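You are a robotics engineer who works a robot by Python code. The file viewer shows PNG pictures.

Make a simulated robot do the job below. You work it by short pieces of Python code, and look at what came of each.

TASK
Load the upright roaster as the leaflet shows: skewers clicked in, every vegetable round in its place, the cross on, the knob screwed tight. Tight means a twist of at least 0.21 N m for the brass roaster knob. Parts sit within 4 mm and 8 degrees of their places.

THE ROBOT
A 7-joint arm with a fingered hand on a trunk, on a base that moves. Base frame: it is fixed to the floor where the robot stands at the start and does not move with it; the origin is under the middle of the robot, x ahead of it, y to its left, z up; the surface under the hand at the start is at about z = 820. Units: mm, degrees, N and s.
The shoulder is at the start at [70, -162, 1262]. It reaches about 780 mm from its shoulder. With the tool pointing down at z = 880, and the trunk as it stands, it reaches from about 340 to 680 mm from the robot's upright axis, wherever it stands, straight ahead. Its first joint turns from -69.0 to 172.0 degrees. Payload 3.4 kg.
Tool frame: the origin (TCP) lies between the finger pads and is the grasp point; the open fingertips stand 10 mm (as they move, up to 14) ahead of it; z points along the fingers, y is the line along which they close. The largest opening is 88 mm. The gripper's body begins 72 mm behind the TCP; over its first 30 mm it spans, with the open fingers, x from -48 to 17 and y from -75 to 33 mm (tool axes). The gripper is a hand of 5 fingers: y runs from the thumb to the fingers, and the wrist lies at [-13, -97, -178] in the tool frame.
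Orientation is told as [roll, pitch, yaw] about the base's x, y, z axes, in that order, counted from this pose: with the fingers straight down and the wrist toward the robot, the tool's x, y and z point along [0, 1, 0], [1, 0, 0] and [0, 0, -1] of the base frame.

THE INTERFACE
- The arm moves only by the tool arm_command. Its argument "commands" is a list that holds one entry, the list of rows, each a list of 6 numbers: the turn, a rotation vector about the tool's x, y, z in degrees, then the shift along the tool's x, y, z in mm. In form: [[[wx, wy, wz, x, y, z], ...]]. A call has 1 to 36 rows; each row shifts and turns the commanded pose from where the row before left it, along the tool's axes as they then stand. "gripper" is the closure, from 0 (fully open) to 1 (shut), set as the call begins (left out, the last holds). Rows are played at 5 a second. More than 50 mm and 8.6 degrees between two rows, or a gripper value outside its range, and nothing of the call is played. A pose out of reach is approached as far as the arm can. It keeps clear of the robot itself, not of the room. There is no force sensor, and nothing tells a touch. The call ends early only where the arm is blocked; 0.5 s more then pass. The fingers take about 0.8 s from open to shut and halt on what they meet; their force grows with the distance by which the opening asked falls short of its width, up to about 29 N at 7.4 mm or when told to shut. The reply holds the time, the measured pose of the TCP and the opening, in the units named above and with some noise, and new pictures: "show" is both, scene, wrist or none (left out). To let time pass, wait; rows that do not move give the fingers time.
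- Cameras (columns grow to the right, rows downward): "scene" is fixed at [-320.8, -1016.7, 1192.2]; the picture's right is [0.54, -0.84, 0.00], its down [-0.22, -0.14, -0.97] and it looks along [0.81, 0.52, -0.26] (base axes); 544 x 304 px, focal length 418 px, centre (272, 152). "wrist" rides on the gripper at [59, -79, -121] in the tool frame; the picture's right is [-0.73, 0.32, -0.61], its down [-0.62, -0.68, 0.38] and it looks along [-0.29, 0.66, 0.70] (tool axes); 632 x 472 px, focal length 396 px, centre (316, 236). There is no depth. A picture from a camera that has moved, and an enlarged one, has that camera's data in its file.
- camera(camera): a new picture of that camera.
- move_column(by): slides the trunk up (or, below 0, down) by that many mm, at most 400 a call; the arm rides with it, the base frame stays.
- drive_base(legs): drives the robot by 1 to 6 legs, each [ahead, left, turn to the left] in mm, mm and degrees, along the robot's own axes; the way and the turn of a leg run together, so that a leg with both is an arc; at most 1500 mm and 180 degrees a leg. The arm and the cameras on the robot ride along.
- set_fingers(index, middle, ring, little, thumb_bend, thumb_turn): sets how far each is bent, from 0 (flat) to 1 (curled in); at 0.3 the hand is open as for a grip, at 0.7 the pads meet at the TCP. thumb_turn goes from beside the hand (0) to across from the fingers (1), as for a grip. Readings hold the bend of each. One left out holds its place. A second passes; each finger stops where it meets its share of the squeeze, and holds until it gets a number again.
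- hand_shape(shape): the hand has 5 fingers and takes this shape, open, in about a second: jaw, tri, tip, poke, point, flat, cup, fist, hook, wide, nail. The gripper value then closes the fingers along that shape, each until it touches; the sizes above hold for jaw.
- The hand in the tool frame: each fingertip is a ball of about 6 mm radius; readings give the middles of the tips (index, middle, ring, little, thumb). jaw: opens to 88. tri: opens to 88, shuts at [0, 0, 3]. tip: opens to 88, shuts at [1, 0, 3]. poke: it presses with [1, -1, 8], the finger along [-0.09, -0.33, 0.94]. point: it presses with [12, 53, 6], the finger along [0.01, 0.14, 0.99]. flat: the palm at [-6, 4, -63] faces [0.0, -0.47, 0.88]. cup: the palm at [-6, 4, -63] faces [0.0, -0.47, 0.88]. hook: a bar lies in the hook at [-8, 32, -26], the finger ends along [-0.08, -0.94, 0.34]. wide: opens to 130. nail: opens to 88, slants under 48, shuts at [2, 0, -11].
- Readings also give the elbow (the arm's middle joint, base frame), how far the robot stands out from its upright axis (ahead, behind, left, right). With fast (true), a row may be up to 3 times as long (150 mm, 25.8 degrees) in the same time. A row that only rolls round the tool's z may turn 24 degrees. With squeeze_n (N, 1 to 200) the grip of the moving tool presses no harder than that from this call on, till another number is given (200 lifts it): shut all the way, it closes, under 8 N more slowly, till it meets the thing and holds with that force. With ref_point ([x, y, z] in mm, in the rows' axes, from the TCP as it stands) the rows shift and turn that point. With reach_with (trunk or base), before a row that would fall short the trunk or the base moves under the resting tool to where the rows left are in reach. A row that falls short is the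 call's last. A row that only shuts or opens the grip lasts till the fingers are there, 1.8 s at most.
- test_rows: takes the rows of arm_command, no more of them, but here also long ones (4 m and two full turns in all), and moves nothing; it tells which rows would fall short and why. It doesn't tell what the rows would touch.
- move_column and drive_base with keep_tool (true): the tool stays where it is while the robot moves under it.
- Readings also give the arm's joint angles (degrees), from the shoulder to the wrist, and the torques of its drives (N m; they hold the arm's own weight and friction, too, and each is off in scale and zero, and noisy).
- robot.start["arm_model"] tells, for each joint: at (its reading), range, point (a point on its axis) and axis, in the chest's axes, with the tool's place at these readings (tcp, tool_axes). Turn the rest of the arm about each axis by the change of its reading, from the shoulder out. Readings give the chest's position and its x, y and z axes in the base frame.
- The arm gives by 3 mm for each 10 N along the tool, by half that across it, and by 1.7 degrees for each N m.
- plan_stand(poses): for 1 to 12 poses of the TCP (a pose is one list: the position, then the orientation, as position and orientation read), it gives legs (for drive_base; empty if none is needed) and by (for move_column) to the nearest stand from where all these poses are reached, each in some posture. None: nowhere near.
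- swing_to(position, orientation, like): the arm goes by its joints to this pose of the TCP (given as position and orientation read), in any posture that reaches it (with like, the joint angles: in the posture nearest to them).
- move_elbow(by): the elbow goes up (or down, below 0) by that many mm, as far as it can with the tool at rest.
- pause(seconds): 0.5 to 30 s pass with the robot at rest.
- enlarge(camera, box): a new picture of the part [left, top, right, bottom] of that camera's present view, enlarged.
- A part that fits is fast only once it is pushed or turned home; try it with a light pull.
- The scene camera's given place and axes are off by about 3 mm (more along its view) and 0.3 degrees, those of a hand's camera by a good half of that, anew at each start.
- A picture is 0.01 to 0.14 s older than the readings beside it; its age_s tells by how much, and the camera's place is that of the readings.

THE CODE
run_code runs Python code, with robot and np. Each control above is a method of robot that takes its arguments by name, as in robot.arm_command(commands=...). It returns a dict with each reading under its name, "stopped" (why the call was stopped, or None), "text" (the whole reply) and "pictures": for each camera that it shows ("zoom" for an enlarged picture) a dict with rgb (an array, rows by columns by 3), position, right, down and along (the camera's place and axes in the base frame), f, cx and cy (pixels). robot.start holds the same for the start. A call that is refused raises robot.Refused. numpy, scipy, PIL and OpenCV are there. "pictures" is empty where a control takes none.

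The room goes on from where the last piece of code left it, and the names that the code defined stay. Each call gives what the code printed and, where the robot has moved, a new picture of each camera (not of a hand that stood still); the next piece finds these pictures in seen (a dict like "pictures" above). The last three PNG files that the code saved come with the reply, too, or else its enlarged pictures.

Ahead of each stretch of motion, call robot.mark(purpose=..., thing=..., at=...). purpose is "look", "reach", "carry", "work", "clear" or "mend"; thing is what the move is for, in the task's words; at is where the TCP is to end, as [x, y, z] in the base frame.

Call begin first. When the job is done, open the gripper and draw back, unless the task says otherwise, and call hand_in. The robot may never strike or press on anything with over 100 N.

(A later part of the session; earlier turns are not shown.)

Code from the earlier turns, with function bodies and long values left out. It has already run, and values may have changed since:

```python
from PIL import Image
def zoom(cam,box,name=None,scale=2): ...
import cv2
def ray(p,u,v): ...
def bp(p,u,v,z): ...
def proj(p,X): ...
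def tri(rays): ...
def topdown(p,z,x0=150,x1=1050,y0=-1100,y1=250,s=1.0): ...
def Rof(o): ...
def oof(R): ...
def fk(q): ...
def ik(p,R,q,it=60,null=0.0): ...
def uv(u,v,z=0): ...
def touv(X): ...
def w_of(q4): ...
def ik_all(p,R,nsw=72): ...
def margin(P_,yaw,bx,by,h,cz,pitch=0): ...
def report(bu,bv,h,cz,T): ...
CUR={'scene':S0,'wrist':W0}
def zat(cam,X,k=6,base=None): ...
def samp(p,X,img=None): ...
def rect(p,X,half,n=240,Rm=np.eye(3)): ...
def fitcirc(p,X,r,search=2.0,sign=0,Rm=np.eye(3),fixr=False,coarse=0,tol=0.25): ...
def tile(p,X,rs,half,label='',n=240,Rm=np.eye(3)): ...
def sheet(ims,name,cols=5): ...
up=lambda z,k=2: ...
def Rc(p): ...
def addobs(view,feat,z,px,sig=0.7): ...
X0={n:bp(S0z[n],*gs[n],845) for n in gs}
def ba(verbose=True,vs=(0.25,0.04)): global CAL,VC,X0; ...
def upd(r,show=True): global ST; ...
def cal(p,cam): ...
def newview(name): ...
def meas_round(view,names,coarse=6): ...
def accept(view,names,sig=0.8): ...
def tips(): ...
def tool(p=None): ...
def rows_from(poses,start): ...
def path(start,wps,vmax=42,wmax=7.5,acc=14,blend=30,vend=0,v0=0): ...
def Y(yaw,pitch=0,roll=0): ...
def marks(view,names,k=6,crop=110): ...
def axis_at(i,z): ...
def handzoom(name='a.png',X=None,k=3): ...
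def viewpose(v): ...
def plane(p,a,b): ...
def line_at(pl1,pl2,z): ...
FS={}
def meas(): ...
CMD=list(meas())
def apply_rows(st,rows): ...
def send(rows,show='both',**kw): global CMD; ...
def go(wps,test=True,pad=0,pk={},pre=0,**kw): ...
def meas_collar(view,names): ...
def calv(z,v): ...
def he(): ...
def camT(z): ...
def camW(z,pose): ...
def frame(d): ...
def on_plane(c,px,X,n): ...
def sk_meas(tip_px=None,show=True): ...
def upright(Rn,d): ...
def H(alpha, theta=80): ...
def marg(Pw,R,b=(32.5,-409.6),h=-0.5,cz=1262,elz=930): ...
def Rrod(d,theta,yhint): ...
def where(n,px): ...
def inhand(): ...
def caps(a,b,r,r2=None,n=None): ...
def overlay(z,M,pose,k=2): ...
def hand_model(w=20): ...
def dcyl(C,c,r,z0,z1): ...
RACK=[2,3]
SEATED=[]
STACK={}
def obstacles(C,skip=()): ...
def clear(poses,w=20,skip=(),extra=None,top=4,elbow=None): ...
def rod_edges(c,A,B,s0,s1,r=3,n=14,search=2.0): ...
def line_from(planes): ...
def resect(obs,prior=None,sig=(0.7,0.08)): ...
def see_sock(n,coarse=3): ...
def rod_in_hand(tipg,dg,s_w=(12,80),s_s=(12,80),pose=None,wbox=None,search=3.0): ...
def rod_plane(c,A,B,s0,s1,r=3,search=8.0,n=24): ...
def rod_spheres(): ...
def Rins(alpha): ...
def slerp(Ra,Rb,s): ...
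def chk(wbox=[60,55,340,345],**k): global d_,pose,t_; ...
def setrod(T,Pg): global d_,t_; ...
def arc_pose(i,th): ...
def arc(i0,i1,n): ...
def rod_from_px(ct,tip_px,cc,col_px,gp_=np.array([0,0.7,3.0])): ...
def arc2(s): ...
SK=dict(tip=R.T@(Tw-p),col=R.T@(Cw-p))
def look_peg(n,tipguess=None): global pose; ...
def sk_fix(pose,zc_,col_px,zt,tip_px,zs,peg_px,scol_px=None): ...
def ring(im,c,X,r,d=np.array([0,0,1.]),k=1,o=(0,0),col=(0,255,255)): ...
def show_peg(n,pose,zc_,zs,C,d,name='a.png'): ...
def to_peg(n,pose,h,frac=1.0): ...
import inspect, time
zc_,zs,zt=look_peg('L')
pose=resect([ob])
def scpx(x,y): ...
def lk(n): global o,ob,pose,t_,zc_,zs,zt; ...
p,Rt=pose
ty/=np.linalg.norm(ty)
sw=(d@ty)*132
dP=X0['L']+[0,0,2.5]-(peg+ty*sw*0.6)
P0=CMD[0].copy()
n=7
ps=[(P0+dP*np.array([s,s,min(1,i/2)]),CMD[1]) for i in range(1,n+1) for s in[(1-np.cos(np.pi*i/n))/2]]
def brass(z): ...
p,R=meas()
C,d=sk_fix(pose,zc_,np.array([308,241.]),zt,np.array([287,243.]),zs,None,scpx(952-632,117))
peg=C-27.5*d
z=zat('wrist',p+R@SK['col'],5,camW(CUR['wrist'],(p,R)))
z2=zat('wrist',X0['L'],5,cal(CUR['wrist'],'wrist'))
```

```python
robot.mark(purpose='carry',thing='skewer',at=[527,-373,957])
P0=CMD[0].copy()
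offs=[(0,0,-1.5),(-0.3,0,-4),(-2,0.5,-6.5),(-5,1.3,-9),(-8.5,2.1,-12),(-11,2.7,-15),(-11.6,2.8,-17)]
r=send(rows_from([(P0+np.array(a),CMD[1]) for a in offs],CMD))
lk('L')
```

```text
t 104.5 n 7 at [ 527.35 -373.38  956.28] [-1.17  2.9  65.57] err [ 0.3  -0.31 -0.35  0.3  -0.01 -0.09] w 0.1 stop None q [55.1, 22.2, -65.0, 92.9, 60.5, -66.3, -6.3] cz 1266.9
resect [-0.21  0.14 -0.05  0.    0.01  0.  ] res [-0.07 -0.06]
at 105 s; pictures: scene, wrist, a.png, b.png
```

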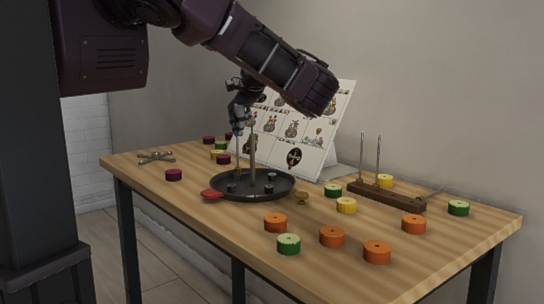

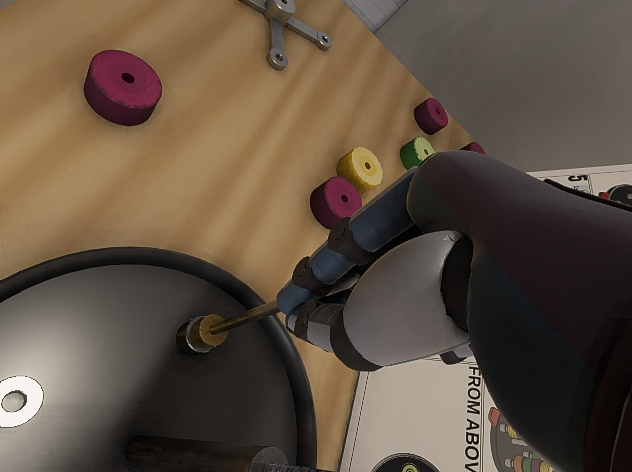

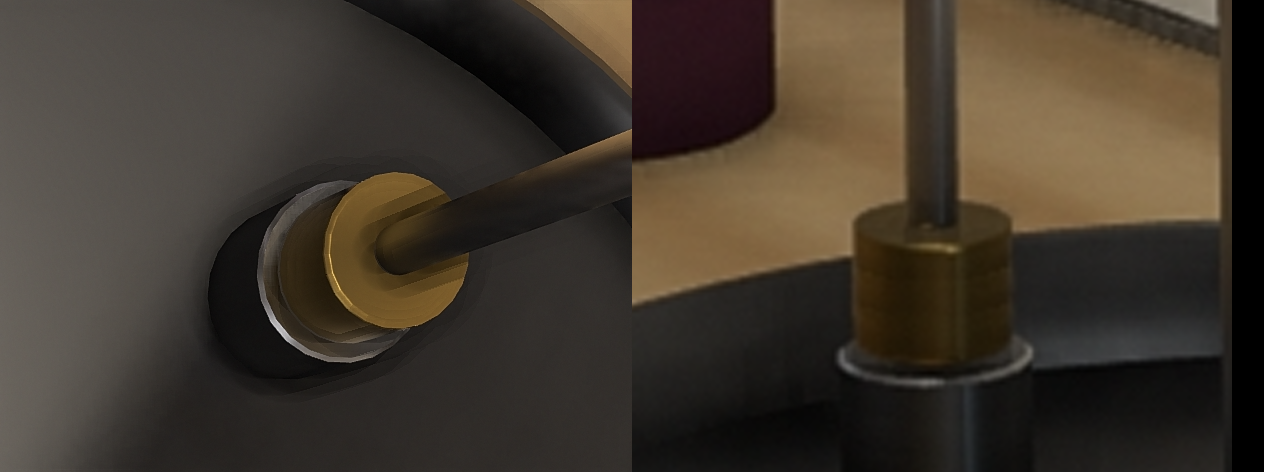

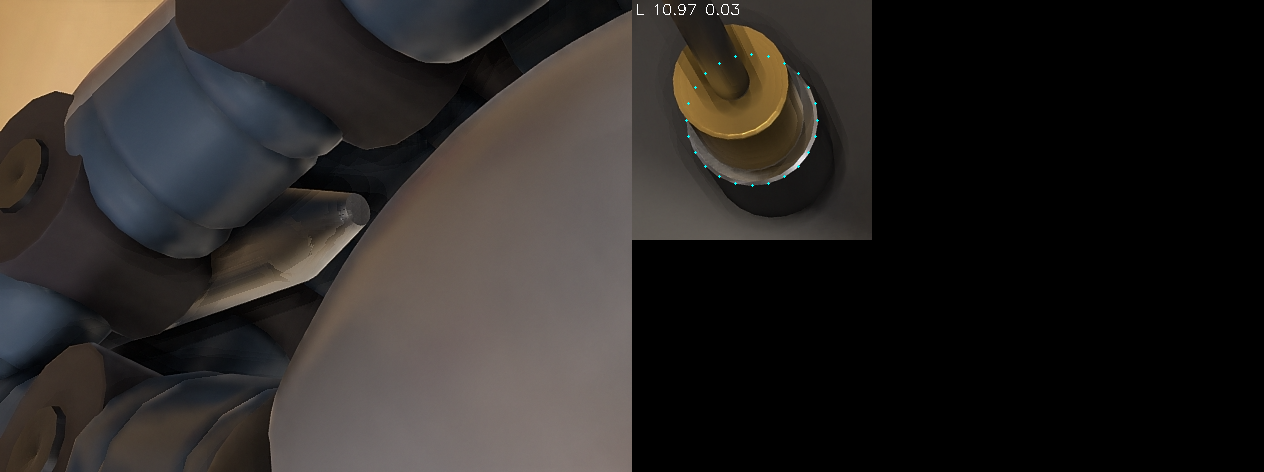

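```python
C,d=sk_fix(pose,zc_,np.array([396,251.]),zt,np.array([354,210.]),zs,None,scpx(933-632,222))
print(C-X0['L'],C+122*d,SK)
zL0=zat('scene',X0['L']+[0,0,6],6)
oo=(proj(cal(zL0,'scene'),X0['L']+[0,0,6])*6-[300,236]).astype(int)
im=up(zL0,6)[oo[1]:oo[1]+472,oo[0]:oo[0]+600]
Image.fromarray(np.clip(im.astype(float)**0.8*4,0,255).astype(np.uint8)).save('a.png')
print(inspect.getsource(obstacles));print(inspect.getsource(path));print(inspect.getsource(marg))
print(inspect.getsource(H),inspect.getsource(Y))
```

```text
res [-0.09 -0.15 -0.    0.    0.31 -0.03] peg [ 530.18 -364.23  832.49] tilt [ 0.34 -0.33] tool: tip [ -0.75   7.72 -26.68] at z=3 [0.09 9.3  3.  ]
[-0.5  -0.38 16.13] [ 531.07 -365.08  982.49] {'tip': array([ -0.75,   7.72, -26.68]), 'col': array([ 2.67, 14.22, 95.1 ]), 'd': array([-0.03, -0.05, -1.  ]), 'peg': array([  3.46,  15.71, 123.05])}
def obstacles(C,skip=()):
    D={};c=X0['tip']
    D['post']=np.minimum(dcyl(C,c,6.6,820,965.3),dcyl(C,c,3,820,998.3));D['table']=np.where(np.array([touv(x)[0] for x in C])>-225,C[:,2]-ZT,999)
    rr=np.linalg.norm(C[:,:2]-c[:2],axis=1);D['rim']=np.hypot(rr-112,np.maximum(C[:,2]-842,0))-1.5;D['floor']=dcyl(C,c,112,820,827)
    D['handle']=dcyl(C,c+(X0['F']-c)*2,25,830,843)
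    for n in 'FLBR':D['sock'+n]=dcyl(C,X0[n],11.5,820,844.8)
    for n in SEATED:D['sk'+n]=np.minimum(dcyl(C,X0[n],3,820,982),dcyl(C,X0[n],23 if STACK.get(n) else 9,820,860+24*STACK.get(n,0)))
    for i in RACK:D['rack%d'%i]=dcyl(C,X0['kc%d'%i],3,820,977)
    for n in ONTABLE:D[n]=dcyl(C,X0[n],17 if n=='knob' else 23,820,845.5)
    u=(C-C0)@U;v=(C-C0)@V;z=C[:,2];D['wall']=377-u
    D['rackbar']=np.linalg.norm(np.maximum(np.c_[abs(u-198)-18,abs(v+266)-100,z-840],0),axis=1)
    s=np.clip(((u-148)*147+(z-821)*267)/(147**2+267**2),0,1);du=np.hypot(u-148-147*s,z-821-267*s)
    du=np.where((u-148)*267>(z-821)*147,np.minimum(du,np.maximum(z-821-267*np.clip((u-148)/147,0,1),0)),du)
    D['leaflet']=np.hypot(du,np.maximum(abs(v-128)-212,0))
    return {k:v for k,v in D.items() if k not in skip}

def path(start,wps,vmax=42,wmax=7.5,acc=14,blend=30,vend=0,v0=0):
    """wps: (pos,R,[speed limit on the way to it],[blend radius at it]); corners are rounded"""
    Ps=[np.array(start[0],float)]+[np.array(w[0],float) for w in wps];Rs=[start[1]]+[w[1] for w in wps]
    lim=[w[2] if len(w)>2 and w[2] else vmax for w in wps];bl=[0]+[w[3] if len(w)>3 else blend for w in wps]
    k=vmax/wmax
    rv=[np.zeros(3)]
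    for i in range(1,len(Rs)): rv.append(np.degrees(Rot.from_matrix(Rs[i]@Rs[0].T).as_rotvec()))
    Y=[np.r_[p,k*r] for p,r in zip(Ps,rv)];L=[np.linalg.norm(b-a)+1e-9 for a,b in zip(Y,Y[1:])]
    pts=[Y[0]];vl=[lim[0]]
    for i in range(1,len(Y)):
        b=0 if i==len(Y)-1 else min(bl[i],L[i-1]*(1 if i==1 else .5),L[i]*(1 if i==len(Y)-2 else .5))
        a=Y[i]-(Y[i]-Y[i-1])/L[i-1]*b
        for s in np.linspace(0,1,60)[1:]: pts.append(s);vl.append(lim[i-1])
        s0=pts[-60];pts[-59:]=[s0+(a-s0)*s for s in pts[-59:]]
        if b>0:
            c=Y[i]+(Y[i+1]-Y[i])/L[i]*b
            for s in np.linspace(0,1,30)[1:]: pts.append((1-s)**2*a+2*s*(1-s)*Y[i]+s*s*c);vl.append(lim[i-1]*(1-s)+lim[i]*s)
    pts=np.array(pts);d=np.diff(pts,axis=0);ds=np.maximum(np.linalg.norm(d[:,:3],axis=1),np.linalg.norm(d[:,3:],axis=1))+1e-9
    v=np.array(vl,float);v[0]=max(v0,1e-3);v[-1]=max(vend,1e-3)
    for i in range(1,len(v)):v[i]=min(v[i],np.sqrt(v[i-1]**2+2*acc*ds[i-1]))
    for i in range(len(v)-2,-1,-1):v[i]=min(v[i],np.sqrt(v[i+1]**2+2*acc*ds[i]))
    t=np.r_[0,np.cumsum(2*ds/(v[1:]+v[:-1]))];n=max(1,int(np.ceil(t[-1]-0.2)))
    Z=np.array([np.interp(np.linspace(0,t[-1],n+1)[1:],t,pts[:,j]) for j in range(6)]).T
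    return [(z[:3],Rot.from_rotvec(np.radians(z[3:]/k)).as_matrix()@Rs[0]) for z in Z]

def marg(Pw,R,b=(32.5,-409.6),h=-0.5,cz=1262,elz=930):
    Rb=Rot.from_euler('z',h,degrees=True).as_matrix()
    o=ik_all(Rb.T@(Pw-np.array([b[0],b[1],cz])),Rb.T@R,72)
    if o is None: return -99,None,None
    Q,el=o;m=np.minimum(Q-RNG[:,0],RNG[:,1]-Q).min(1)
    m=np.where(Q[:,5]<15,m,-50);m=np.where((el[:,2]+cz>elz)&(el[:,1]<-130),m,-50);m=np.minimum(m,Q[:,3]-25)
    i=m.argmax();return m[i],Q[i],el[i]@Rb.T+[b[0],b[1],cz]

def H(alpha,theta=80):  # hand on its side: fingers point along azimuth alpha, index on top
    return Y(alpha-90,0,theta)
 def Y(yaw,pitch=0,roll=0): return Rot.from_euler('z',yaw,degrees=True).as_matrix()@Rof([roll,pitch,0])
at 105 s; pictures: a.png
```

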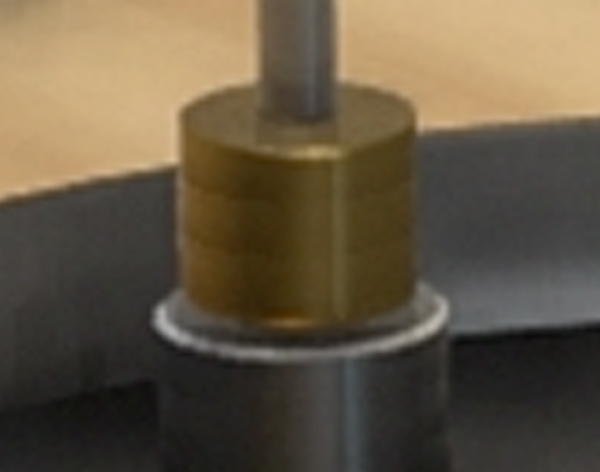

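```python
SEATED[:]=[];print(SEATED,RACK,STACK)
def rodclear(theta,w=18):
    M=hand_model(w);d=np.array([np.sin(np.radians(theta)),0,-np.cos(np.radians(theta))])
    s=np.clip(M[:,:3]@d,10,129);return (np.linalg.norm(M[:,:3]-s[:,None]*d-[0,0,3],axis=1)-M[:,3]-3).min()
print([(t,round(rodclear(t),1)) for t in(15,20,25,30,35)])
for n in 'L':
  for th in(22,30,40):
    for yaw in(-120,-100,-80,90,105,120,135,150,165):
        R=Y(yaw,0,th);P=X0[n]+[0,0,9]-R@[0,0,3]
        c=clear([(P,R)],40,skip=('sock'+n,),top=2)
        print(n,th,yaw,[round(marg(P,R,cz=cz)[0]) for cz in(1170,1220,1267,1320)],[(k,v[0]) for k,v in c])
```

```text
[] [2, 3] {}
[(15, np.float64(3.5)), (20, np.float64(8.8)), (25, np.float64(8.9)), (30, np.float64(9.0)), (35, np.float64(9.1))]
L 22 -120 [-50, -50, -99, -99] [('rim', 15.8), ('floor', 18.2)]
L 22 -100 [-50, -50, -50, -50] [('post', 14.5), ('rim', 15.6)]
L 22 -80 [-50, -50, -50, -50] [('post', 11.4), ('rim', 17.4)]
L 22 90 [16, 13, -99, -99] [('post', 1.8), ('rim', 13.6)]
L 22 105 [-50, -99, -99, -99] [('rim', 14.3), ('post', 16.9)]
L 22 120 [-99, -99, -99, -99] [('rim', 16.1), ('floor', 18.2)]
L 22 135 [-99, -99, -99, -99] [('floor', 18.2), ('rim', 19.1)]
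L 22 150 [-99, -99, -99, -99] [('floor', 18.2), ('rim', 22.9)]
L 22 165 [-99, -99, -99, -99] [('floor', 18.2), ('table', 24.2)]
L 30 -120 [-50, -50, -99, -99] [('rim', 15.7), ('floor', 17.4)]
L 30 -100 [-50, -50, -50, -50] [('post', 14.1), ('rim', 15.6)]
L 30 -80 [-35, -50, -50, -50] [('post', 9.8), ('rim', 17.4)]
L 30 90 [2, -99, -99, -99] [('rim', 13.0), ('post', 15.5)]
L 30 105 [-99, -99, -99, -99] [('rim', 13.6), ('floor', 17.4)]
L 30 120 [-99, -99, -99, -99] [('rim', 15.3), ('floor', 17.4)]
L 30 135 [-99, -99, -99, -99] [('floor', 17.4), ('rim', 17.6)]
L 30 150 [-99, -99, -99, -99] [('floor', 17.4), ('rim', 19.8)]
L 30 165 [-99, -99, -99, -99] [('floor', 17.4), ('rim', 19.5)]
L 40 -120 [-50, -50, -99, -99] [('rim', 15.7), ('floor', 16.4)]
L 40 -100 [-50, -50, -50, -50] [('post', 14.3), ('rim', 15.6)]
L 40 -80 [-33, -30, -50, -50] [('post', 8.4), ('floor', 16.4)]
L 40 90 [-99, -99, -99, -99] [('rim', 11.2), ('floor', 16.4)]
L 40 105 [-99, -99, -99, -99] [('rim', 10.2), ('floor', 16.4)]
L 40 120 [-99, -99, -99, -99] [('rim', 10.8), ('floor', 16.4)]
L 40 135 [-99, -99, -99, -99] [('rim', 11.4), ('floor', 16.4)]
L 40 150 [-99, -99, -99, -99] [('rim', 11.7), ('floor', 16.4)]
L 40 165 [-99, -99, -99, -99] [('rim', 11.3), ('floor', 16.4)]
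at 105 s; pictures: none, as the robot has not moved
```

```python
def penpose(X,yaw,th,zc=9,pitch=0):
    R=Y(yaw,pitch,th);return X+[0,0,zc]-R@[0,0,3],R
def table(X,yaws,th,b,skip,czs=(1170,1220,1267,1320),w=40,h=0,zc=9):
    for yaw in yaws:
        P,R=penpose(X,yaw,th,zc)
        ms=[marg(P,R,b=b,h=h,cz=cz) for cz in czs];bi=int(np.argmax([m[0] for m in ms]))
        c=clear([(P,R)],w,skip=skip,top=2,elbow=ms[bi][2])
        print('  ',yaw,[round(m[0]) for m in ms],[(k,v[0]) for k,v in c])
b1=(150,-410)
print('L');table(X0['L'],(90,100,110,120,135),22,b1,('sockL',))
SEATED[:]=['L']
print('F');table(X0['F'],(-60,-40,-20,0,15,30),22,b1,('sockF',))
print('R');table(X0['R'],(-60,-40,-20,0,20,40,60,90),22,b1,('sockR',))
print('B');table(X0['B'],(20,35,50,65,80,95),22,b1,('sockB',))
print('k2');table(X0['kc2'],(-60,-40,-20,0,20,40,60),22,b1,('rack2',),zc=-7)
print('k3');table(X0['kc3'],(-40,-20,0,20,40,60),22,b1,('rack2','rack3'),zc=-7)
```

```text
L
   90 [36, 37, 38, 37] [('post', 1.8), ('rim', 13.6)]
   100 [30, 31, 31, 30] [('post', 11.4), ('rim', 14.0)]
   110 [24, 25, 24, 24] [('rim', 14.8), ('floor', 18.2)]
   120 [18, 20, 19, 16] [('rim', 16.1), ('floor', 18.2)]
   135 [11, 11, 7, -50] [('floor', 18.2), ('rim', 19.1)]
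F
   -60 [-44, -39, -13, -3] [('floor', 18.2), ('rim', 19.7)]
   -40 [-33, -29, 8, 18] [('handle', 14.9), ('rim', 16.6)]
   -20 [-99, 6, 15, 26] [('handle', 12.4), ('post', 15.3)]
   0 [-99, 5, 14, 25] [('post', 11.9), ('handle', 14.1)]
   15 [-2, 6, 15, 26] [('post', 12.5), ('handle', 18.0)]
   30 [2, 10, 18, 29] [('post', 9.5), ('floor', 18.2)]
R
   -60 [-9, -10, 0, 10] [('rim', 16.0), ('floor', 18.2)]
   -40 [-10, -12, 14, 23] [('floor', 18.2), ('rim', 20.2)]
   -20 [-99, 4, 14, 25] [('floor', 18.2), ('table', 24.2)]
   0 [-1, 8, 16, 27] [('floor', 18.2), ('table', 24.2)]
   20 [6, 13, 21, 32] [('floor', 18.2), ('rim', 21.7)]
   40 [14, 21, 29, 39] [('rim', 17.8), ('floor', 18.2)]
   60 [23, 29, 37, 47] [('rim', 15.7), ('floor', 18.2)]
   90 [33, 35, 36, 37] [('post', 12.0), ('rim', 16.1)]
B
   20 [22, 28, 36, 46] [('rim', 14.7), ('floor', 18.2)]
   35 [28, 35, 42, 53] [('rim', 16.9), ('floor', 18.2)]
   50 [36, 43, 50, 54] [('floor', 18.2), ('rim', 20.3)]
   65 [43, 44, 44, 45] [('floor', 18.2), ('table', 24.2)]
   80 [34, 36, 35, 33] [('floor', 18.2), ('table', 24.2)]
   95 [24, 25, 25, 23] [('floor', 18.2), ('leaflet', 22.0)]
k2
   -60 [14, 16, 18, 25] [('rackbar', -0.2), ('table', 18.8)]
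   -40 [27, 34, 37, 41] [('rackbar', 0.8), ('table', 18.8)]
   -20 [34, 40, 48, 59] [('rackbar', 3.7), ('table', 18.8)]
   0 [44, 50, 58, 50] [('rackbar', 4.5), ('table', 18.8)]
   20 [44, 45, 44, 35] [('rackbar', 2.6), ('table', 18.8)]
   40 [28, 28, 28, 14] [('rackbar', -0.1), ('rack3', 17.1)]
   60 [13, 13, 10, -99] [('rackbar', -0.2), ('rack3', 7.7)]
k3
   -40 [24, 27, 30, 34] [('rackbar', 0.7), ('gm', 18.5)]
   -20 [31, 38, 45, 55] [('rackbar', 3.5), ('table', 18.8)]
   0 [40, 46, 54, 54] [('rackbar', 4.3), ('table', 18.8)]
   20 [51, 52, 51, 40] [('rackbar', 2.4), ('table', 18.8)]
   40 [32, 34, 33, 22] [('rackbar', -0.1), ('table', 18.8)]
   60 [18, 19, 17, -99] [('rackbar', -0.2), ('table', 18.8)]
at 105 s; pictures: none, as the robot has not moved
```

```python
SEATED[:]=[]
print(FS)
for b in[(110,-410),(130,-410),(150,-410),(130,-440),(130,-380)]:
    print('base',b)
    czs=(1170,1220,1267,1320,1380)
    def mm(P,R):return [round(marg(np.array(P,float),R,b=b,h=0,cz=cz)[0]) for cz in czs]
    print(' L105',mm(*penpose(X0['L'],107,22)),' F-15',mm(*penpose(X0['F'],-15,22)),' R10',mm(*penpose(X0['R'],10,22)))
    print(' fallen shaft',mm([672,-828,834],Y(-103)),'near tip',mm([745,-845,830],Y(-103)),'collar th65',mm([637,-819.5,834],Y(-103,0,-25)),'shaft other way',mm([672,-828,834],Y(77)))
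    print(' topF',mm(X0['F']+[0,0,150],Y(0)),'topB',mm(X0['B']+[0,0,150],Y(0)))
    print(' ',{n:max(max(mm(np.r_[X0[n][:2],836],Y(yw))[2:4]) for yw in(-40,0,40)) for n in('p1','p2','ym','y2','gm','g2','ga','oa','ob','oc','od','yl')})
```

```text
{'tip': array([ 763.45, -848.83,  823.61]), 'cb': array([ 630.17, -817.85,  832.29]), 'peg': array([ 617.54, -814.91,  833.11])}
base (110, -410)
 L105 [19, 19, 20, 8, -99]  F-15 [-4, -5, 17, 26, 34]  R10 [9, 17, 25, 35, 50]
 fallen shaft [19, 4, -99, -99, -99] near tip [-99, -99, -99, -99, -99] collar th65 [-99, -99, -99, -99, -99] shaft other way [-99, -99, -99, -99, -99]
 topF [-2, -1, 2, 1, 0] topB [18, 16, 15, 15, 16]
  {'p1': -50, 'p2': -50, 'ym': 54, 'y2': 33, 'gm': 58, 'g2': 34, 'ga': 29, 'oa': 24, 'ob': 40, 'oc': 31, 'od': 57, 'yl': -99}
base (130, -410)
 L105 [23, 24, 23, 21, -99]  F-15 [-9, -6, 16, 27, 34]  R10 [6, 13, 22, 32, 46]
 fallen shaft [18, 20, 2, -99, -99] near tip [-99, -99, -99, -99, -99] collar th65 [-99, -99, -99, -99, -99] shaft other way [-99, -99, -99, -99, -99]
 topF [-99, -99, -3, -7, -3] topB [14, 15, 14, 13, 13]
  {'p1': -50, 'p2': -50, 'ym': 50, 'y2': 40, 'gm': 56, 'g2': 40, 'ga': 28, 'oa': 23, 'ob': 38, 'oc': 29, 'od': 59, 'yl': -99}
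base (150, -410)
 L105 [27, 27, 27, 25, -50]  F-15 [-99, 5, 14, 25, 35]  R10 [2, 10, 19, 29, 44]
 fallen shaft [17, 19, 18, -99, -99] near tip [-99, -99, -99, -99, -99] collar th65 [8, -8, -99, -99, -99] shaft other way [-99, -99, -99, -99, -99]
 topF [-99, -99, -99, -12, -2] topB [10, 11, 12, 10, 11]
  {'p1': -50, 'p2': -50, 'ym': 47, 'y2': 47, 'gm': 52, 'g2': 46, 'ga': 28, 'oa': 22, 'ob': 35, 'oc': 27, 'od': 57, 'yl': -50}
base (130, -440)
 L105 [23, 23, 23, 15, -99]  F-15 [-12, -10, 16, 26, 32]  R10 [6, 13, 21, 32, 46]
 fallen shaft [15, 17, 11, -99, -99] near tip [-99, -99, -99, -99, -99] collar th65 [2, -99, -99, -99, -99] shaft other way [-99, -99, -99, -99, -99]
 topF [0, -2, -7, -10, -8] topB [17, 16, 14, 13, 13]
  {'p1': -50, 'p2': -50, 'ym': 47, 'y2': 43, 'gm': 54, 'g2': 45, 'ga': 25, 'oa': 21, 'ob': 34, 'oc': 34, 'od': 53, 'yl': -99}
base (130, -380)
 L105 [23, 24, 23, 21, -99]  F-15 [-99, 0, 14, 25, 37]  R10 [7, 14, 22, 33, 47]
 fallen shaft [23, 13, -99, -99, -99] near tip [-99, -99, -99, -99, -99] collar th65 [-99, -99, -99, -99, -99] shaft other way [-99, -99, -99, -99, -99]
 topF [-99, -99, -99, -2, -1] topB [12, 13, 14, 13, 14]
  {'p1': 20, 'p2': 23, 'ym': 55, 'y2': 35, 'gm': 59, 'g2': 32, 'ga': 32, 'oa': 26, 'ob': 42, 'oc': 32, 'od': 55, 'yl': -50}
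at 105 s; pictures: none, as the robot has not moved
```

```python
SEATED[:]=[]
off=CMD[0]-pose[0];print('cmd-true',off)
Pa=X0['L']+[0,0,113]
R1=Y(85,0,6)
wps=[(Pa+off,R1)]
ps=path(CMD,wps,vmax=20,wmax=6);print(clear(ps,45),len(ps))
robot.mark(purpose='clear',thing='skewer',at=Pa.round().tolist())
r=go(wps,pk=dict(vmax=20,wmax=6),pre=3,gripper=0.5,squeeze_n=12)
z=zat('scene',X0['L']+[0,0,70],4);Image.fromarray(up(z,2)).save('a.png')
```

```text
cmd-true [-0.09  0.17  0.4 ]
[('post', (11.0, 0, (0, -34, -14))), ('sockL', (102.3, 0, (7, 29, 3))), ('rim', (106.0, 2, (-7, 29, 3))), ('sockF', (119.3, 0, (0, -29, 2)))] 5
t 107.3 n 8 at [ 529.16 -364.64  957.93] [ 6.14 -0.12 85.23] err [-1.59 -0.8   0.17  0.13  0.13  0.23] w 44.3 stop None q [57.8, 17.0, -62.4, 75.8, 83.0, -70.6, -37.8] cz 1266.9
at 108 s; pictures: scene, wrist, a.png
```

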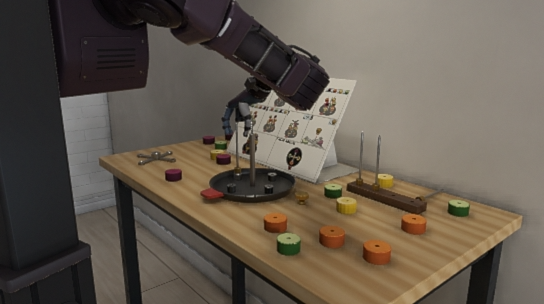

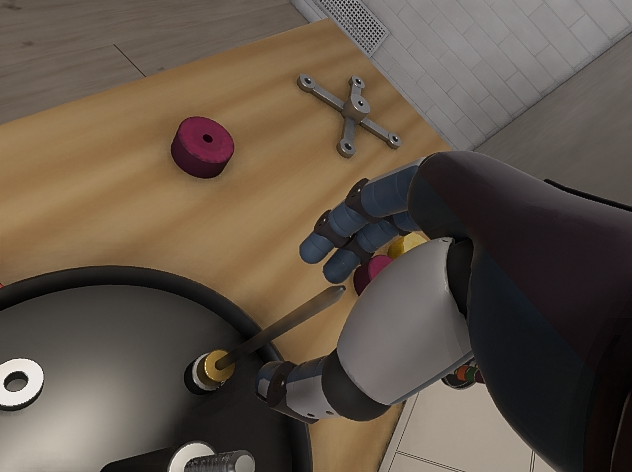

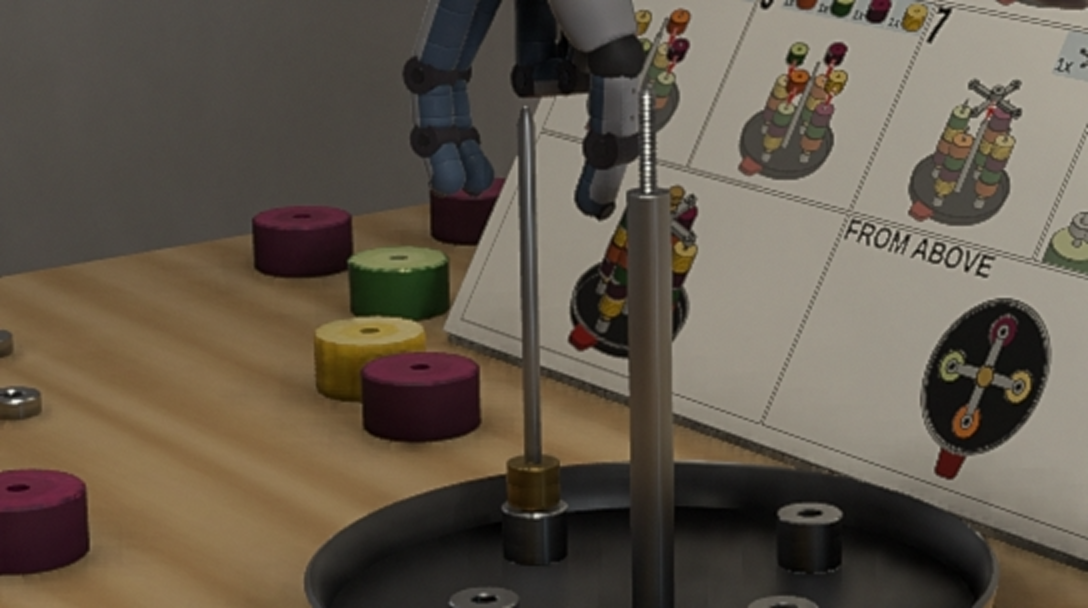

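```python
obF,tF=see_sock('F');obL,tL=see_sock('L');poseA=resect([obF,obL])
zx1=zoom('wrist',[285,65,415,162]);CROSSV=[(zx1,poseA)]
zp1=zat('wrist',X0['p1'],5,cal(CUR['wrist'],'wrist'))
sheet([zx1['rgb'],zp1['rgb']],'a.png')
robot.mark(purpose='reach',thing='skewer',at=[531,-364,958])
r=upd(robot.drive_base(legs=[[95,0,0]],keep_tool=True))
print(r['text'])
```

```text
resect [ 0.66  0.7  -0.56  0.02 -0.03  0.05] res [ 0.57  0.81 -0.58 -1.03]
t 110.3 pos [530.1, -362.3, 956.5] ori [6.1, -0.1, 85.1] w 44.3 stop None q [51.5, 26.1, -66.1, 103.7, 74.8, -68.0, -18.5] chest [127.5, -411.9, 1267.9]
time: 110.3
position: [530.1, -362.3, 956.5]
orientation: [6.1, -0.1, 85.1]
grip_width: 44.3
shape: tri
bend: [0.5, 0.5, 0.95, 0.96, 0.5, 1.0]
fingertips: [[8.7, 27.9, 3.3], [-7.3, 27.8, 3.4], [-20.6, -5.2, -46.6], [-30.7, -7.5, -52.7], [0.0, -28.8, 2.0]]
joint angles: [51.5, 26.1, -66.1, 103.7, 74.8, -68.0, -18.5]
joint torques: [10.48, 0.07, 3.91, 1.82, 0.12, 0.51, -0.02]
elbow: [428.1, -689.8, 1100.1]
trunk travel left (down, up): [-753.0, 187.0]
robot x, y, heading: [128.2, -416.0, -0.6]
stands out: [476.0, 261.0, 261.0, 343.0]
chest position: [127.5, -411.9, 1267.9]
chest axes: [[0.9999, -0.0113, -0.0006], [0.0113, 0.9999, 0.0011], [0.0006, -0.0011, 1.0]]
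at 110 s; pictures: scene, wrist, a.png
```

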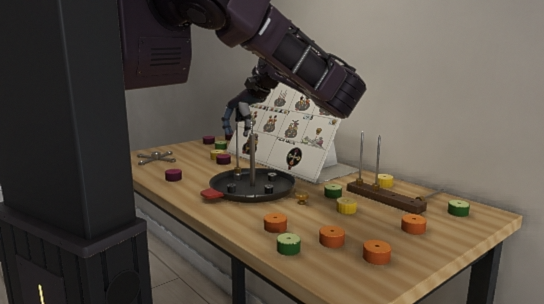

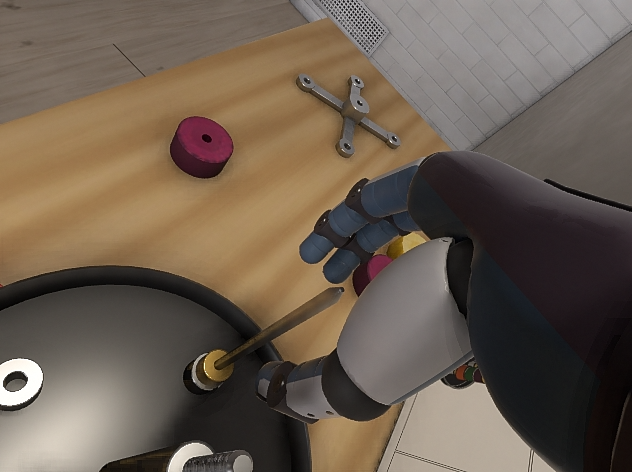

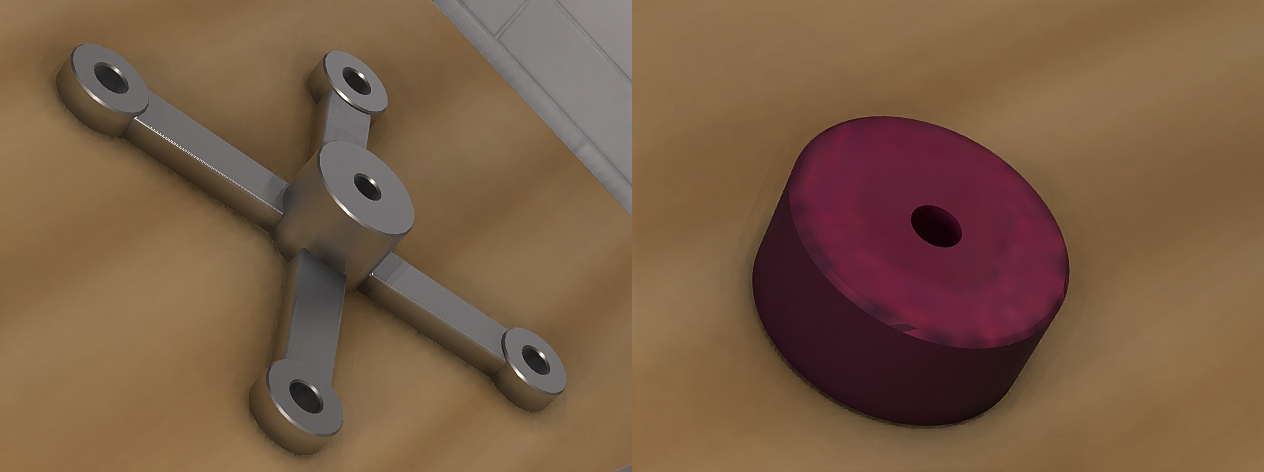

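```python
BASE=dict(b=(127.5,-411.9),h=-0.6)
obF,tF=see_sock('F');obL,tL=see_sock('L');pose=resect([obF,obL]);print(pose[0],oof(pose[1]),CMD[0],oof(CMD[1]))
OFF=CMD[0]-pose[0];print(OFF)
def penpose(X,yaw,th,zc=9,pitch=0):
    R=Y(yaw,pitch,th);return X+[0,0,zc]-R@[0.3,0,3],R
Pg,Rg=penpose(X0['L'],107,22,9.0)
wps=[(Pg+OFF+[0,0,82],Rg,None,8),(Pg+OFF,Rg,25)]
ps=path(CMD,wps);SEATED[:]=['L'];print(clear(ps,45),len(ps));SEATED[:]=[]
robot.mark(purpose='reach',thing='skewer',at=Pg.round().tolist())
r=go(wps)
def seecol(n,k=4):
    global zc_,zs
    zc_=zat('wrist',X0[n]+[0,0,9],k,cal(CUR['wrist'],'wrist'));zs=zat('scene',X0[n]+[0,0,14],6)
    o=(proj(cal(zs,'scene'),X0[n]+[0,0,10])*3-[300,236]).astype(int).clip(0)
    b=up(zs,3)[o[1]:o[1]+472,o[0]:o[0]+600].copy()
    sheet([zc_['rgb'],np.clip(b.astype(float)**0.8*3.6,0,255).astype(np.uint8)],'a.png')
if r:seecol('L')
```

```text
resect [ 1.09 -0.47 -0.03 -0.01 -0.03  0.06] res [ 0.09  0.81  0.1  -0.7 ]
[ 530.15 -363.92  957.4 ] [ 6.11 -0.16 85.24] [ 530.76 -363.84  957.76] [ 6. -0. 85.]
[0.6  0.08 0.36]
[('rim', (12.5, 9, (-7, 29, 3))), ('skL', (13.0, 6, (1, 3, -74))), ('sockL', (13.9, 9, (-7, 29, 3))), ('floor', (18.5, 9, (-7, 29, 3)))] 10
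t 112.7 n 10 at [ 531.66 -364.14  855.77] [ 22.08  -0.01 107.27] err [-1.12 -0.63 -0.61 -0.01  0.08  0.27] w 44.3 stop None q [60.3, 10.5, -90.1, 58.5, 111.9, -70.7, -64.0] cz 1267.5
at 113 s; pictures: scene, wrist, a.png
```

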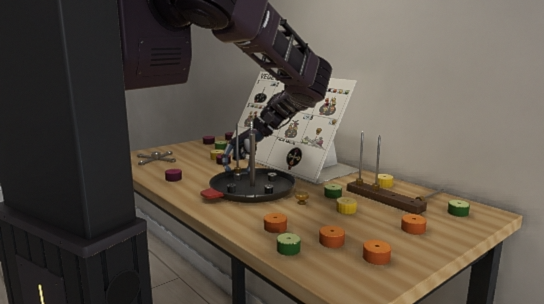

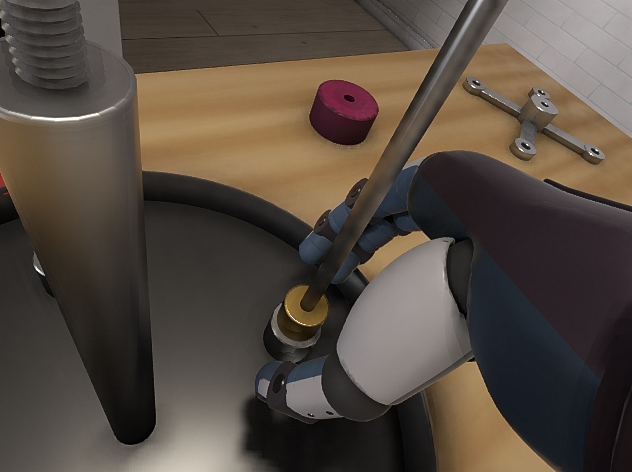

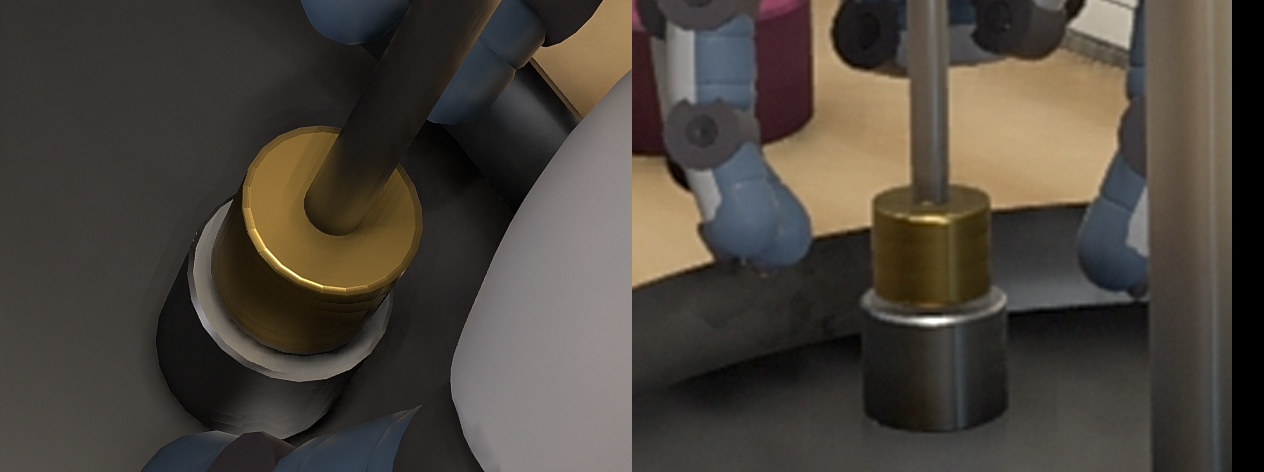

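```python
def fit_top(z,X,r0,pose0=None,coarse=2,pol=-1):
    zc=camW(z,pose0 or meas());c,r,e=fitcirc(zc,X,r0,1.2,pol,coarse=coarse);return proj(zc,c),r,e,tile(zc,c,r,16,'%.2f %.2f'%(r,e))
Xc=X0['L']+[-0.2,-0.1,16.1]
px,rr,e,t1=fit_top(zc_,Xc,8.85);print(px,rr,e)
px2,rr,e,t2=fit_top(zc_,X0['L'],10.85);print(px2,rr,e)
zt=zat('wrist',X0['tip']*[1,1,0]+[0,0,965],2,cal(CUR['wrist'],'wrist'))
pose=resect([(zc_,px,Xc,1.5),(zc_,px2,X0['L'],1.5)])
print('collar centre in tool',pose[1].T@(X0['L']+[0,0,9.1]-pose[0]),CMD[0]-pose[0])
sheet([t1,t2],'b.png')
```

```text
[331.06 205.31] 8.62989061122427 0.07288125350988714
[292.36 281.6 ] 10.676493207641544 0.06197258253859143
resect [-0.53  0.05 -0.05  0.    0.01  0.  ] res [ 0.45  1.13 -0.62 -1.42]
collar centre in tool [-0.63  0.17  2.19] [1.66 0.58 0.67]
at 113 s; pictures: b.png
```

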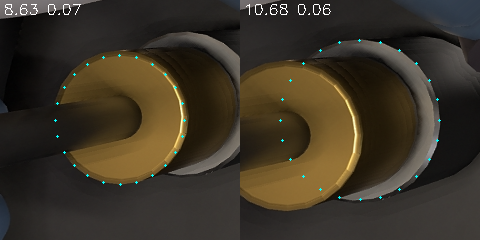

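```python
robot.mark(purpose='work',thing='skewer',at=(Pg-[0,0,2]).round().tolist())
r=send([[0,0,0,-0.8,0.1,-0.8],[0]*6,[0]*6],gripper=1.0,squeeze_n=20)
print(r['fingertips'],r['bend'],r['joint torques']);TQ0=np.array(r['joint torques']);seecol('L')
```

```text
t 113.8 n 3 at [ 534.05 -363.81  854.88] [ 22.01   0.01 107.34] err [ 0.3  -0.7  -1.95 -0.01  0.    0.34] w 22.7 stop None q [60.3, 10.2, -90.0, 58.0, 111.9, -70.8, -64.2] cz 1267.5
[[8.7, 15.5, 3.2], [-6.7, 13.4, 3.2], [-20.6, -5.2, -46.6], [-30.7, -7.5, -52.7], [0.3, -19.1, 2.6]] [0.62, 0.62, 0.95, 0.96, 0.58, 1.0] [12.75, -0.17, 3.33, 1.05, 0.45, -0.06, -0.02]
at 114 s; pictures: scene, wrist, a.png
```

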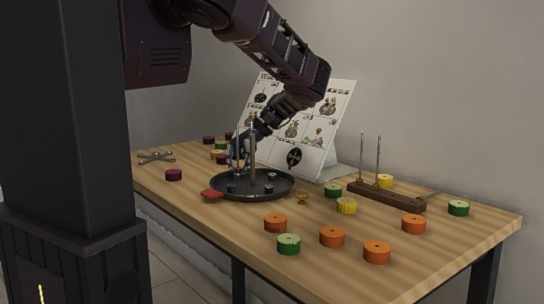

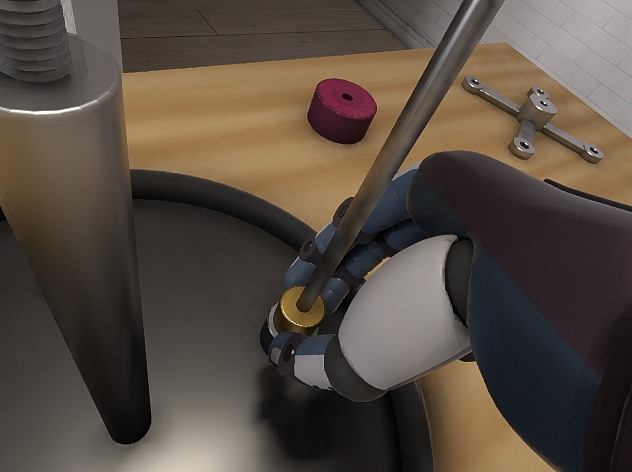

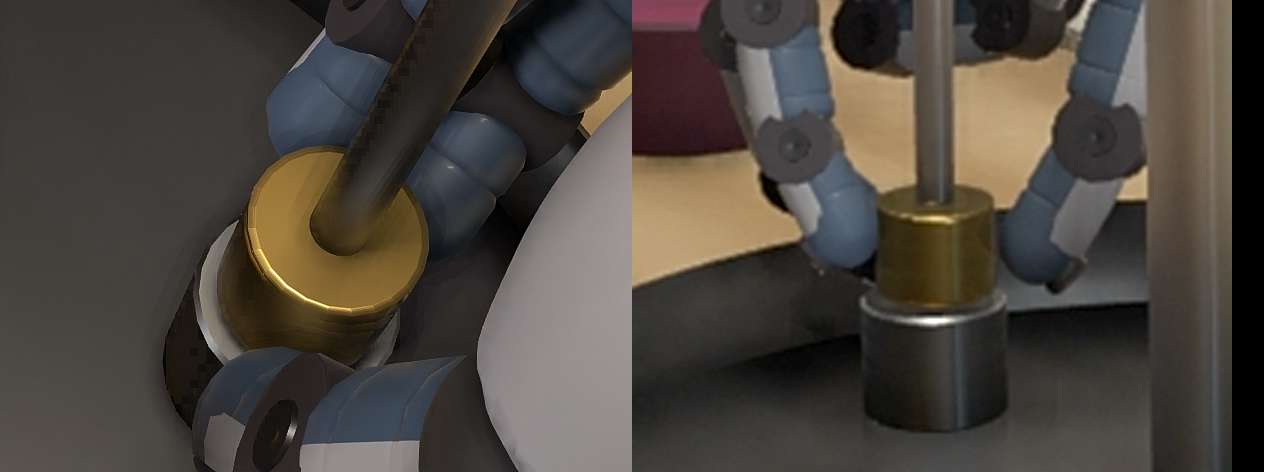

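```python
r=send([[0]*6]*5)
print(r['fingertips'],r['bend'],r['joint torques']);TQ0=np.array(r['joint torques']);seecol('L')
```

```text
t 115.3 n 5 at [ 531.32 -362.7   856.5 ] [ 22.01  -0.15 107.35] err [-2.43  0.42 -0.33  0.15  0.05  0.35] w 8.5 stop None q [60.3, 10.2, -90.0, 58.2, 112.0, -70.8, -64.2] cz 1267.3
[[7.8, 9.1, 3.5], [-8.8, 8.7, 4.3], [-20.9, -6.1, -51.8], [-29.7, -5.6, -56.8], [-1.1, -11.9, 2.1]] [0.66, 0.67, 1.0, 1.0, 0.63, 1.0] [12.96, 1.27, 3.04, 0.0, -0.21, -0.11, -0.12]
at 115 s; pictures: scene, wrist, a.png
```

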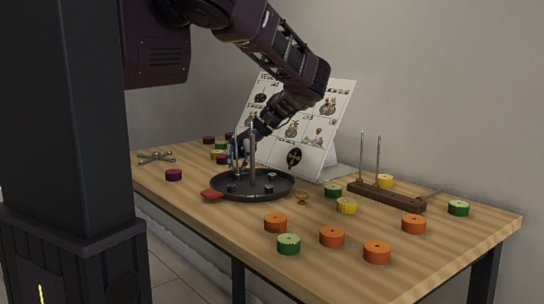

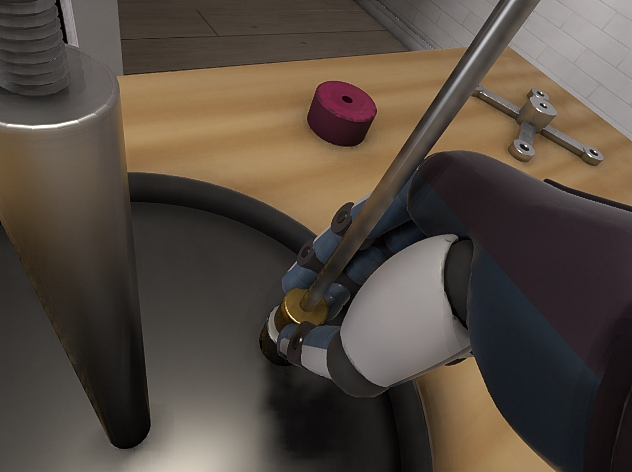

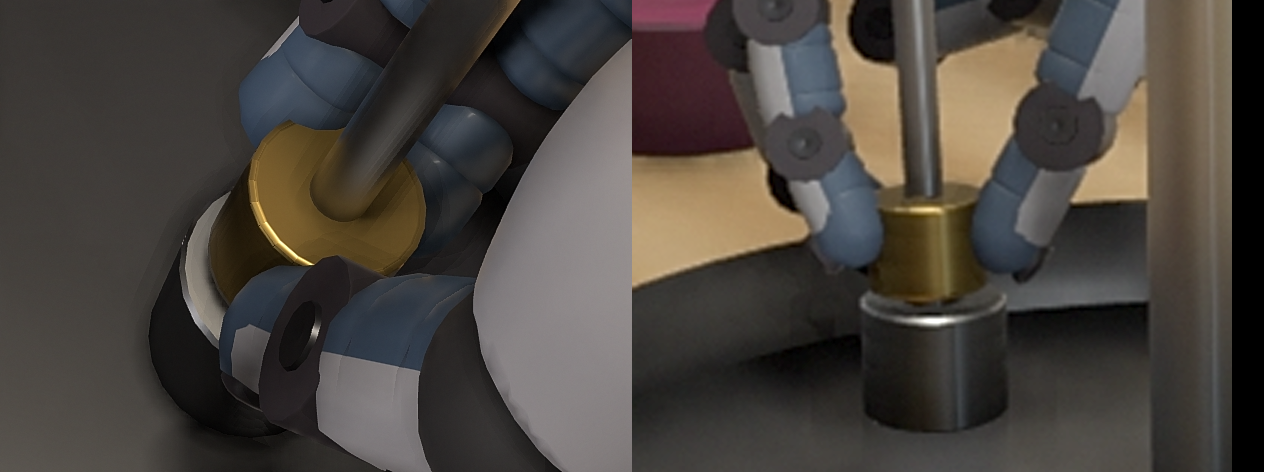

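```python
z=zat('scene',X0['L']+[0,0,70],4);Image.fromarray(up(z,2)).save('a.png')
```

```text
at 115 s; pictures: a.png
```

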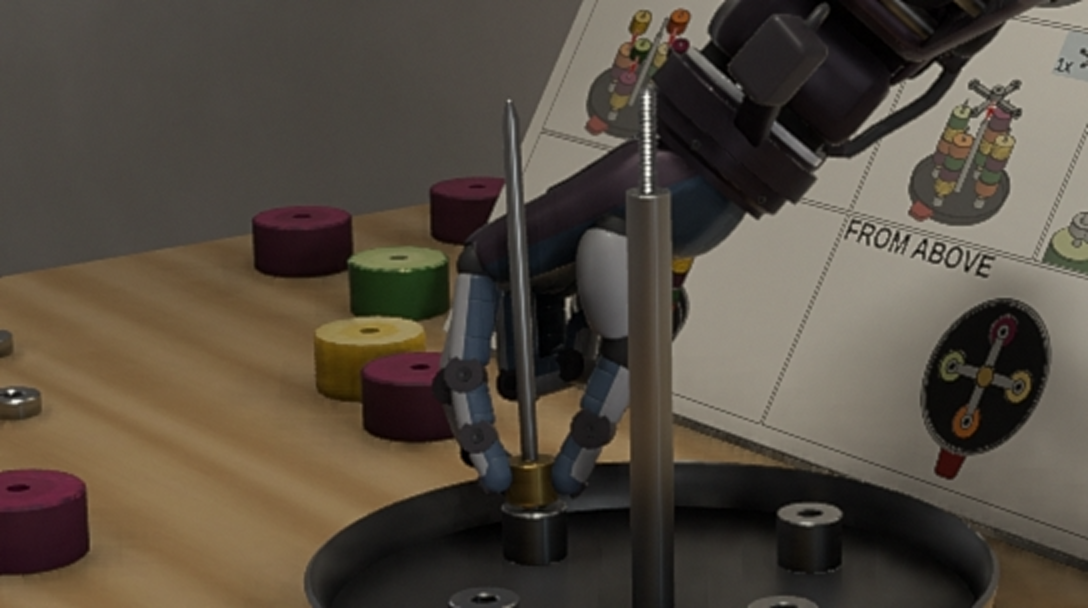

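```python
def shaft(Cg,dg,pose=None,sw=(12,75),ss=(15,105),search=7.,name='b.png'):
    """world line of a shaft from collar top Cg along dg (guess)"""
    pose=pose or meas();A=np.array(Cg,float);B=A+122*np.array(dg)
    cw=camW(CUR['wrist'],pose);zs_=zat('scene',(A+B)/2,4);cs=cal(zs_,'scene')
    a=rod_plane(cw,A,B,*sw,search=search);b=rod_plane(cs,A,B,*ss,search=search)
    o_,d_=line_from([a[0],b[0]]);d_*=np.sign(d_@(B-A));C_=o_+d_*((A-o_)@d_)
    ims=[]
    for c in(cw,cs):
        im=c['rgb'].copy()
        for s in(0,30,60,90,122):cv2.drawMarker(im,tuple(int(v) for v in proj(c,C_+s*d_)),(0,255,255),0,7)
        ims.append(im)
    sheet(ims,name);dt=pose[1].T@d_
    print('w',a[1:],'s',b[1:],'ang',np.degrees(np.arccos(abs(a[0][0]@b[0][0]))).round(),'C',C_,'tilt',np.degrees(d_[:2]),'theta %.1f side %.1f'%(np.degrees(np.arctan2(dt[0],-dt[2])),np.degrees(np.arcsin(dt[1]))))
    return C_,d_
C,d=shaft(X0['L']+[0.5,1,16.5],[0.03,0.07,1]);print(C-d*16-X0['L'])
```

```text
w (array([0.26, 0.31, 3.  ]), 0.29) s (array([0.6 , 0.09, 3.09]), 0.24) ang 59.0 C [ 531.01 -362.39  860.83] tilt [1.72 3.59] theta 19.3 side 3.1
[-0.31  0.61  0.51]
at 115 s; pictures: b.png
```

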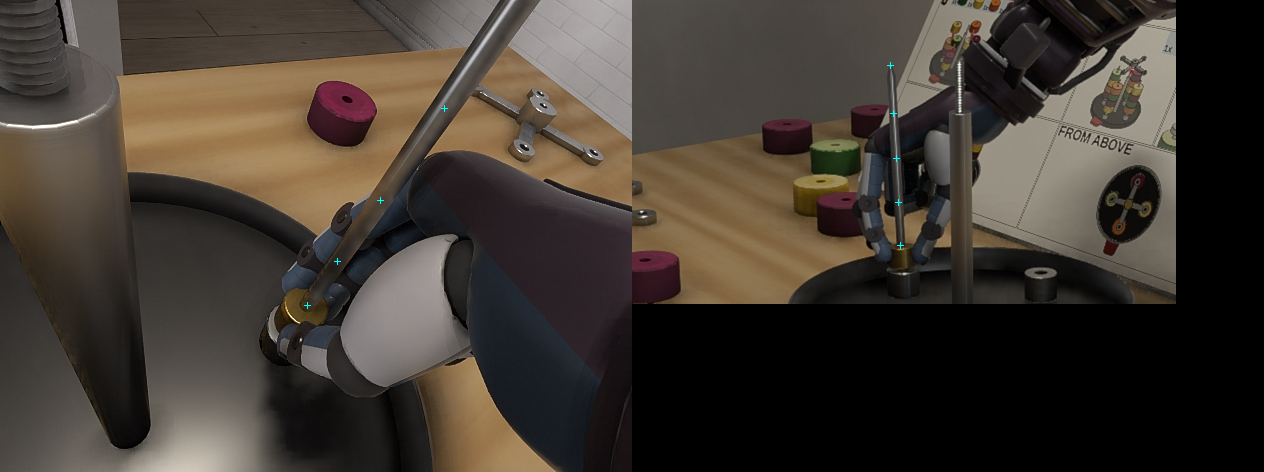

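```python
PL0=CMD[0].copy()
offs=[(-0.3,-0.9,-1),(-0.4,-1.2,-3),(-0.4,-1.2,-5),(-0.4,-1.2,-7)]
r=send(rows_from([(PL0+np.array(a),CMD[1]) for a in offs],CMD))
print(r['fingertips'],r['bend'],np.array(r['joint torques'])-TQ0);seecol('L')
C,d=shaft(X0['L']+[0,0,15],[0.02,0.03,1])
```

```text
t 116.4 n 4 at [ 535.15 -361.75  854.52] [ 21.59  -0.38 107.13] err [ 1.8   2.57  4.69  0.48 -0.29  0.13] w 7.4 stop None q [60.1, 9.8, -89.6, 56.9, 112.0, -70.9, -65.2] cz 1267.5
[[9.6, 7.9, 3.3], [-4.4, 8.7, 2.4], [-21.1, -3.9, -55.3], [-30.3, -5.3, -59.5], [-0.1, -12.3, 1.6]] [0.66, 0.67, 1.0, 1.0, 0.63, 1.0] [-5.92  0.25 -3.77 -0.42 -0.75 -0.84  0.01]
w (array([-2.91, -7.12,  3.09]), 0.26) s (array([-1.69, -5.48,  3.09]), 0.25) ang 56.0 C [ 532.91 -363.76  859.17] tilt [4.95 1.57] theta 16.4 side 0.4
at 116 s; pictures: scene, wrist, a.png, b.png
```

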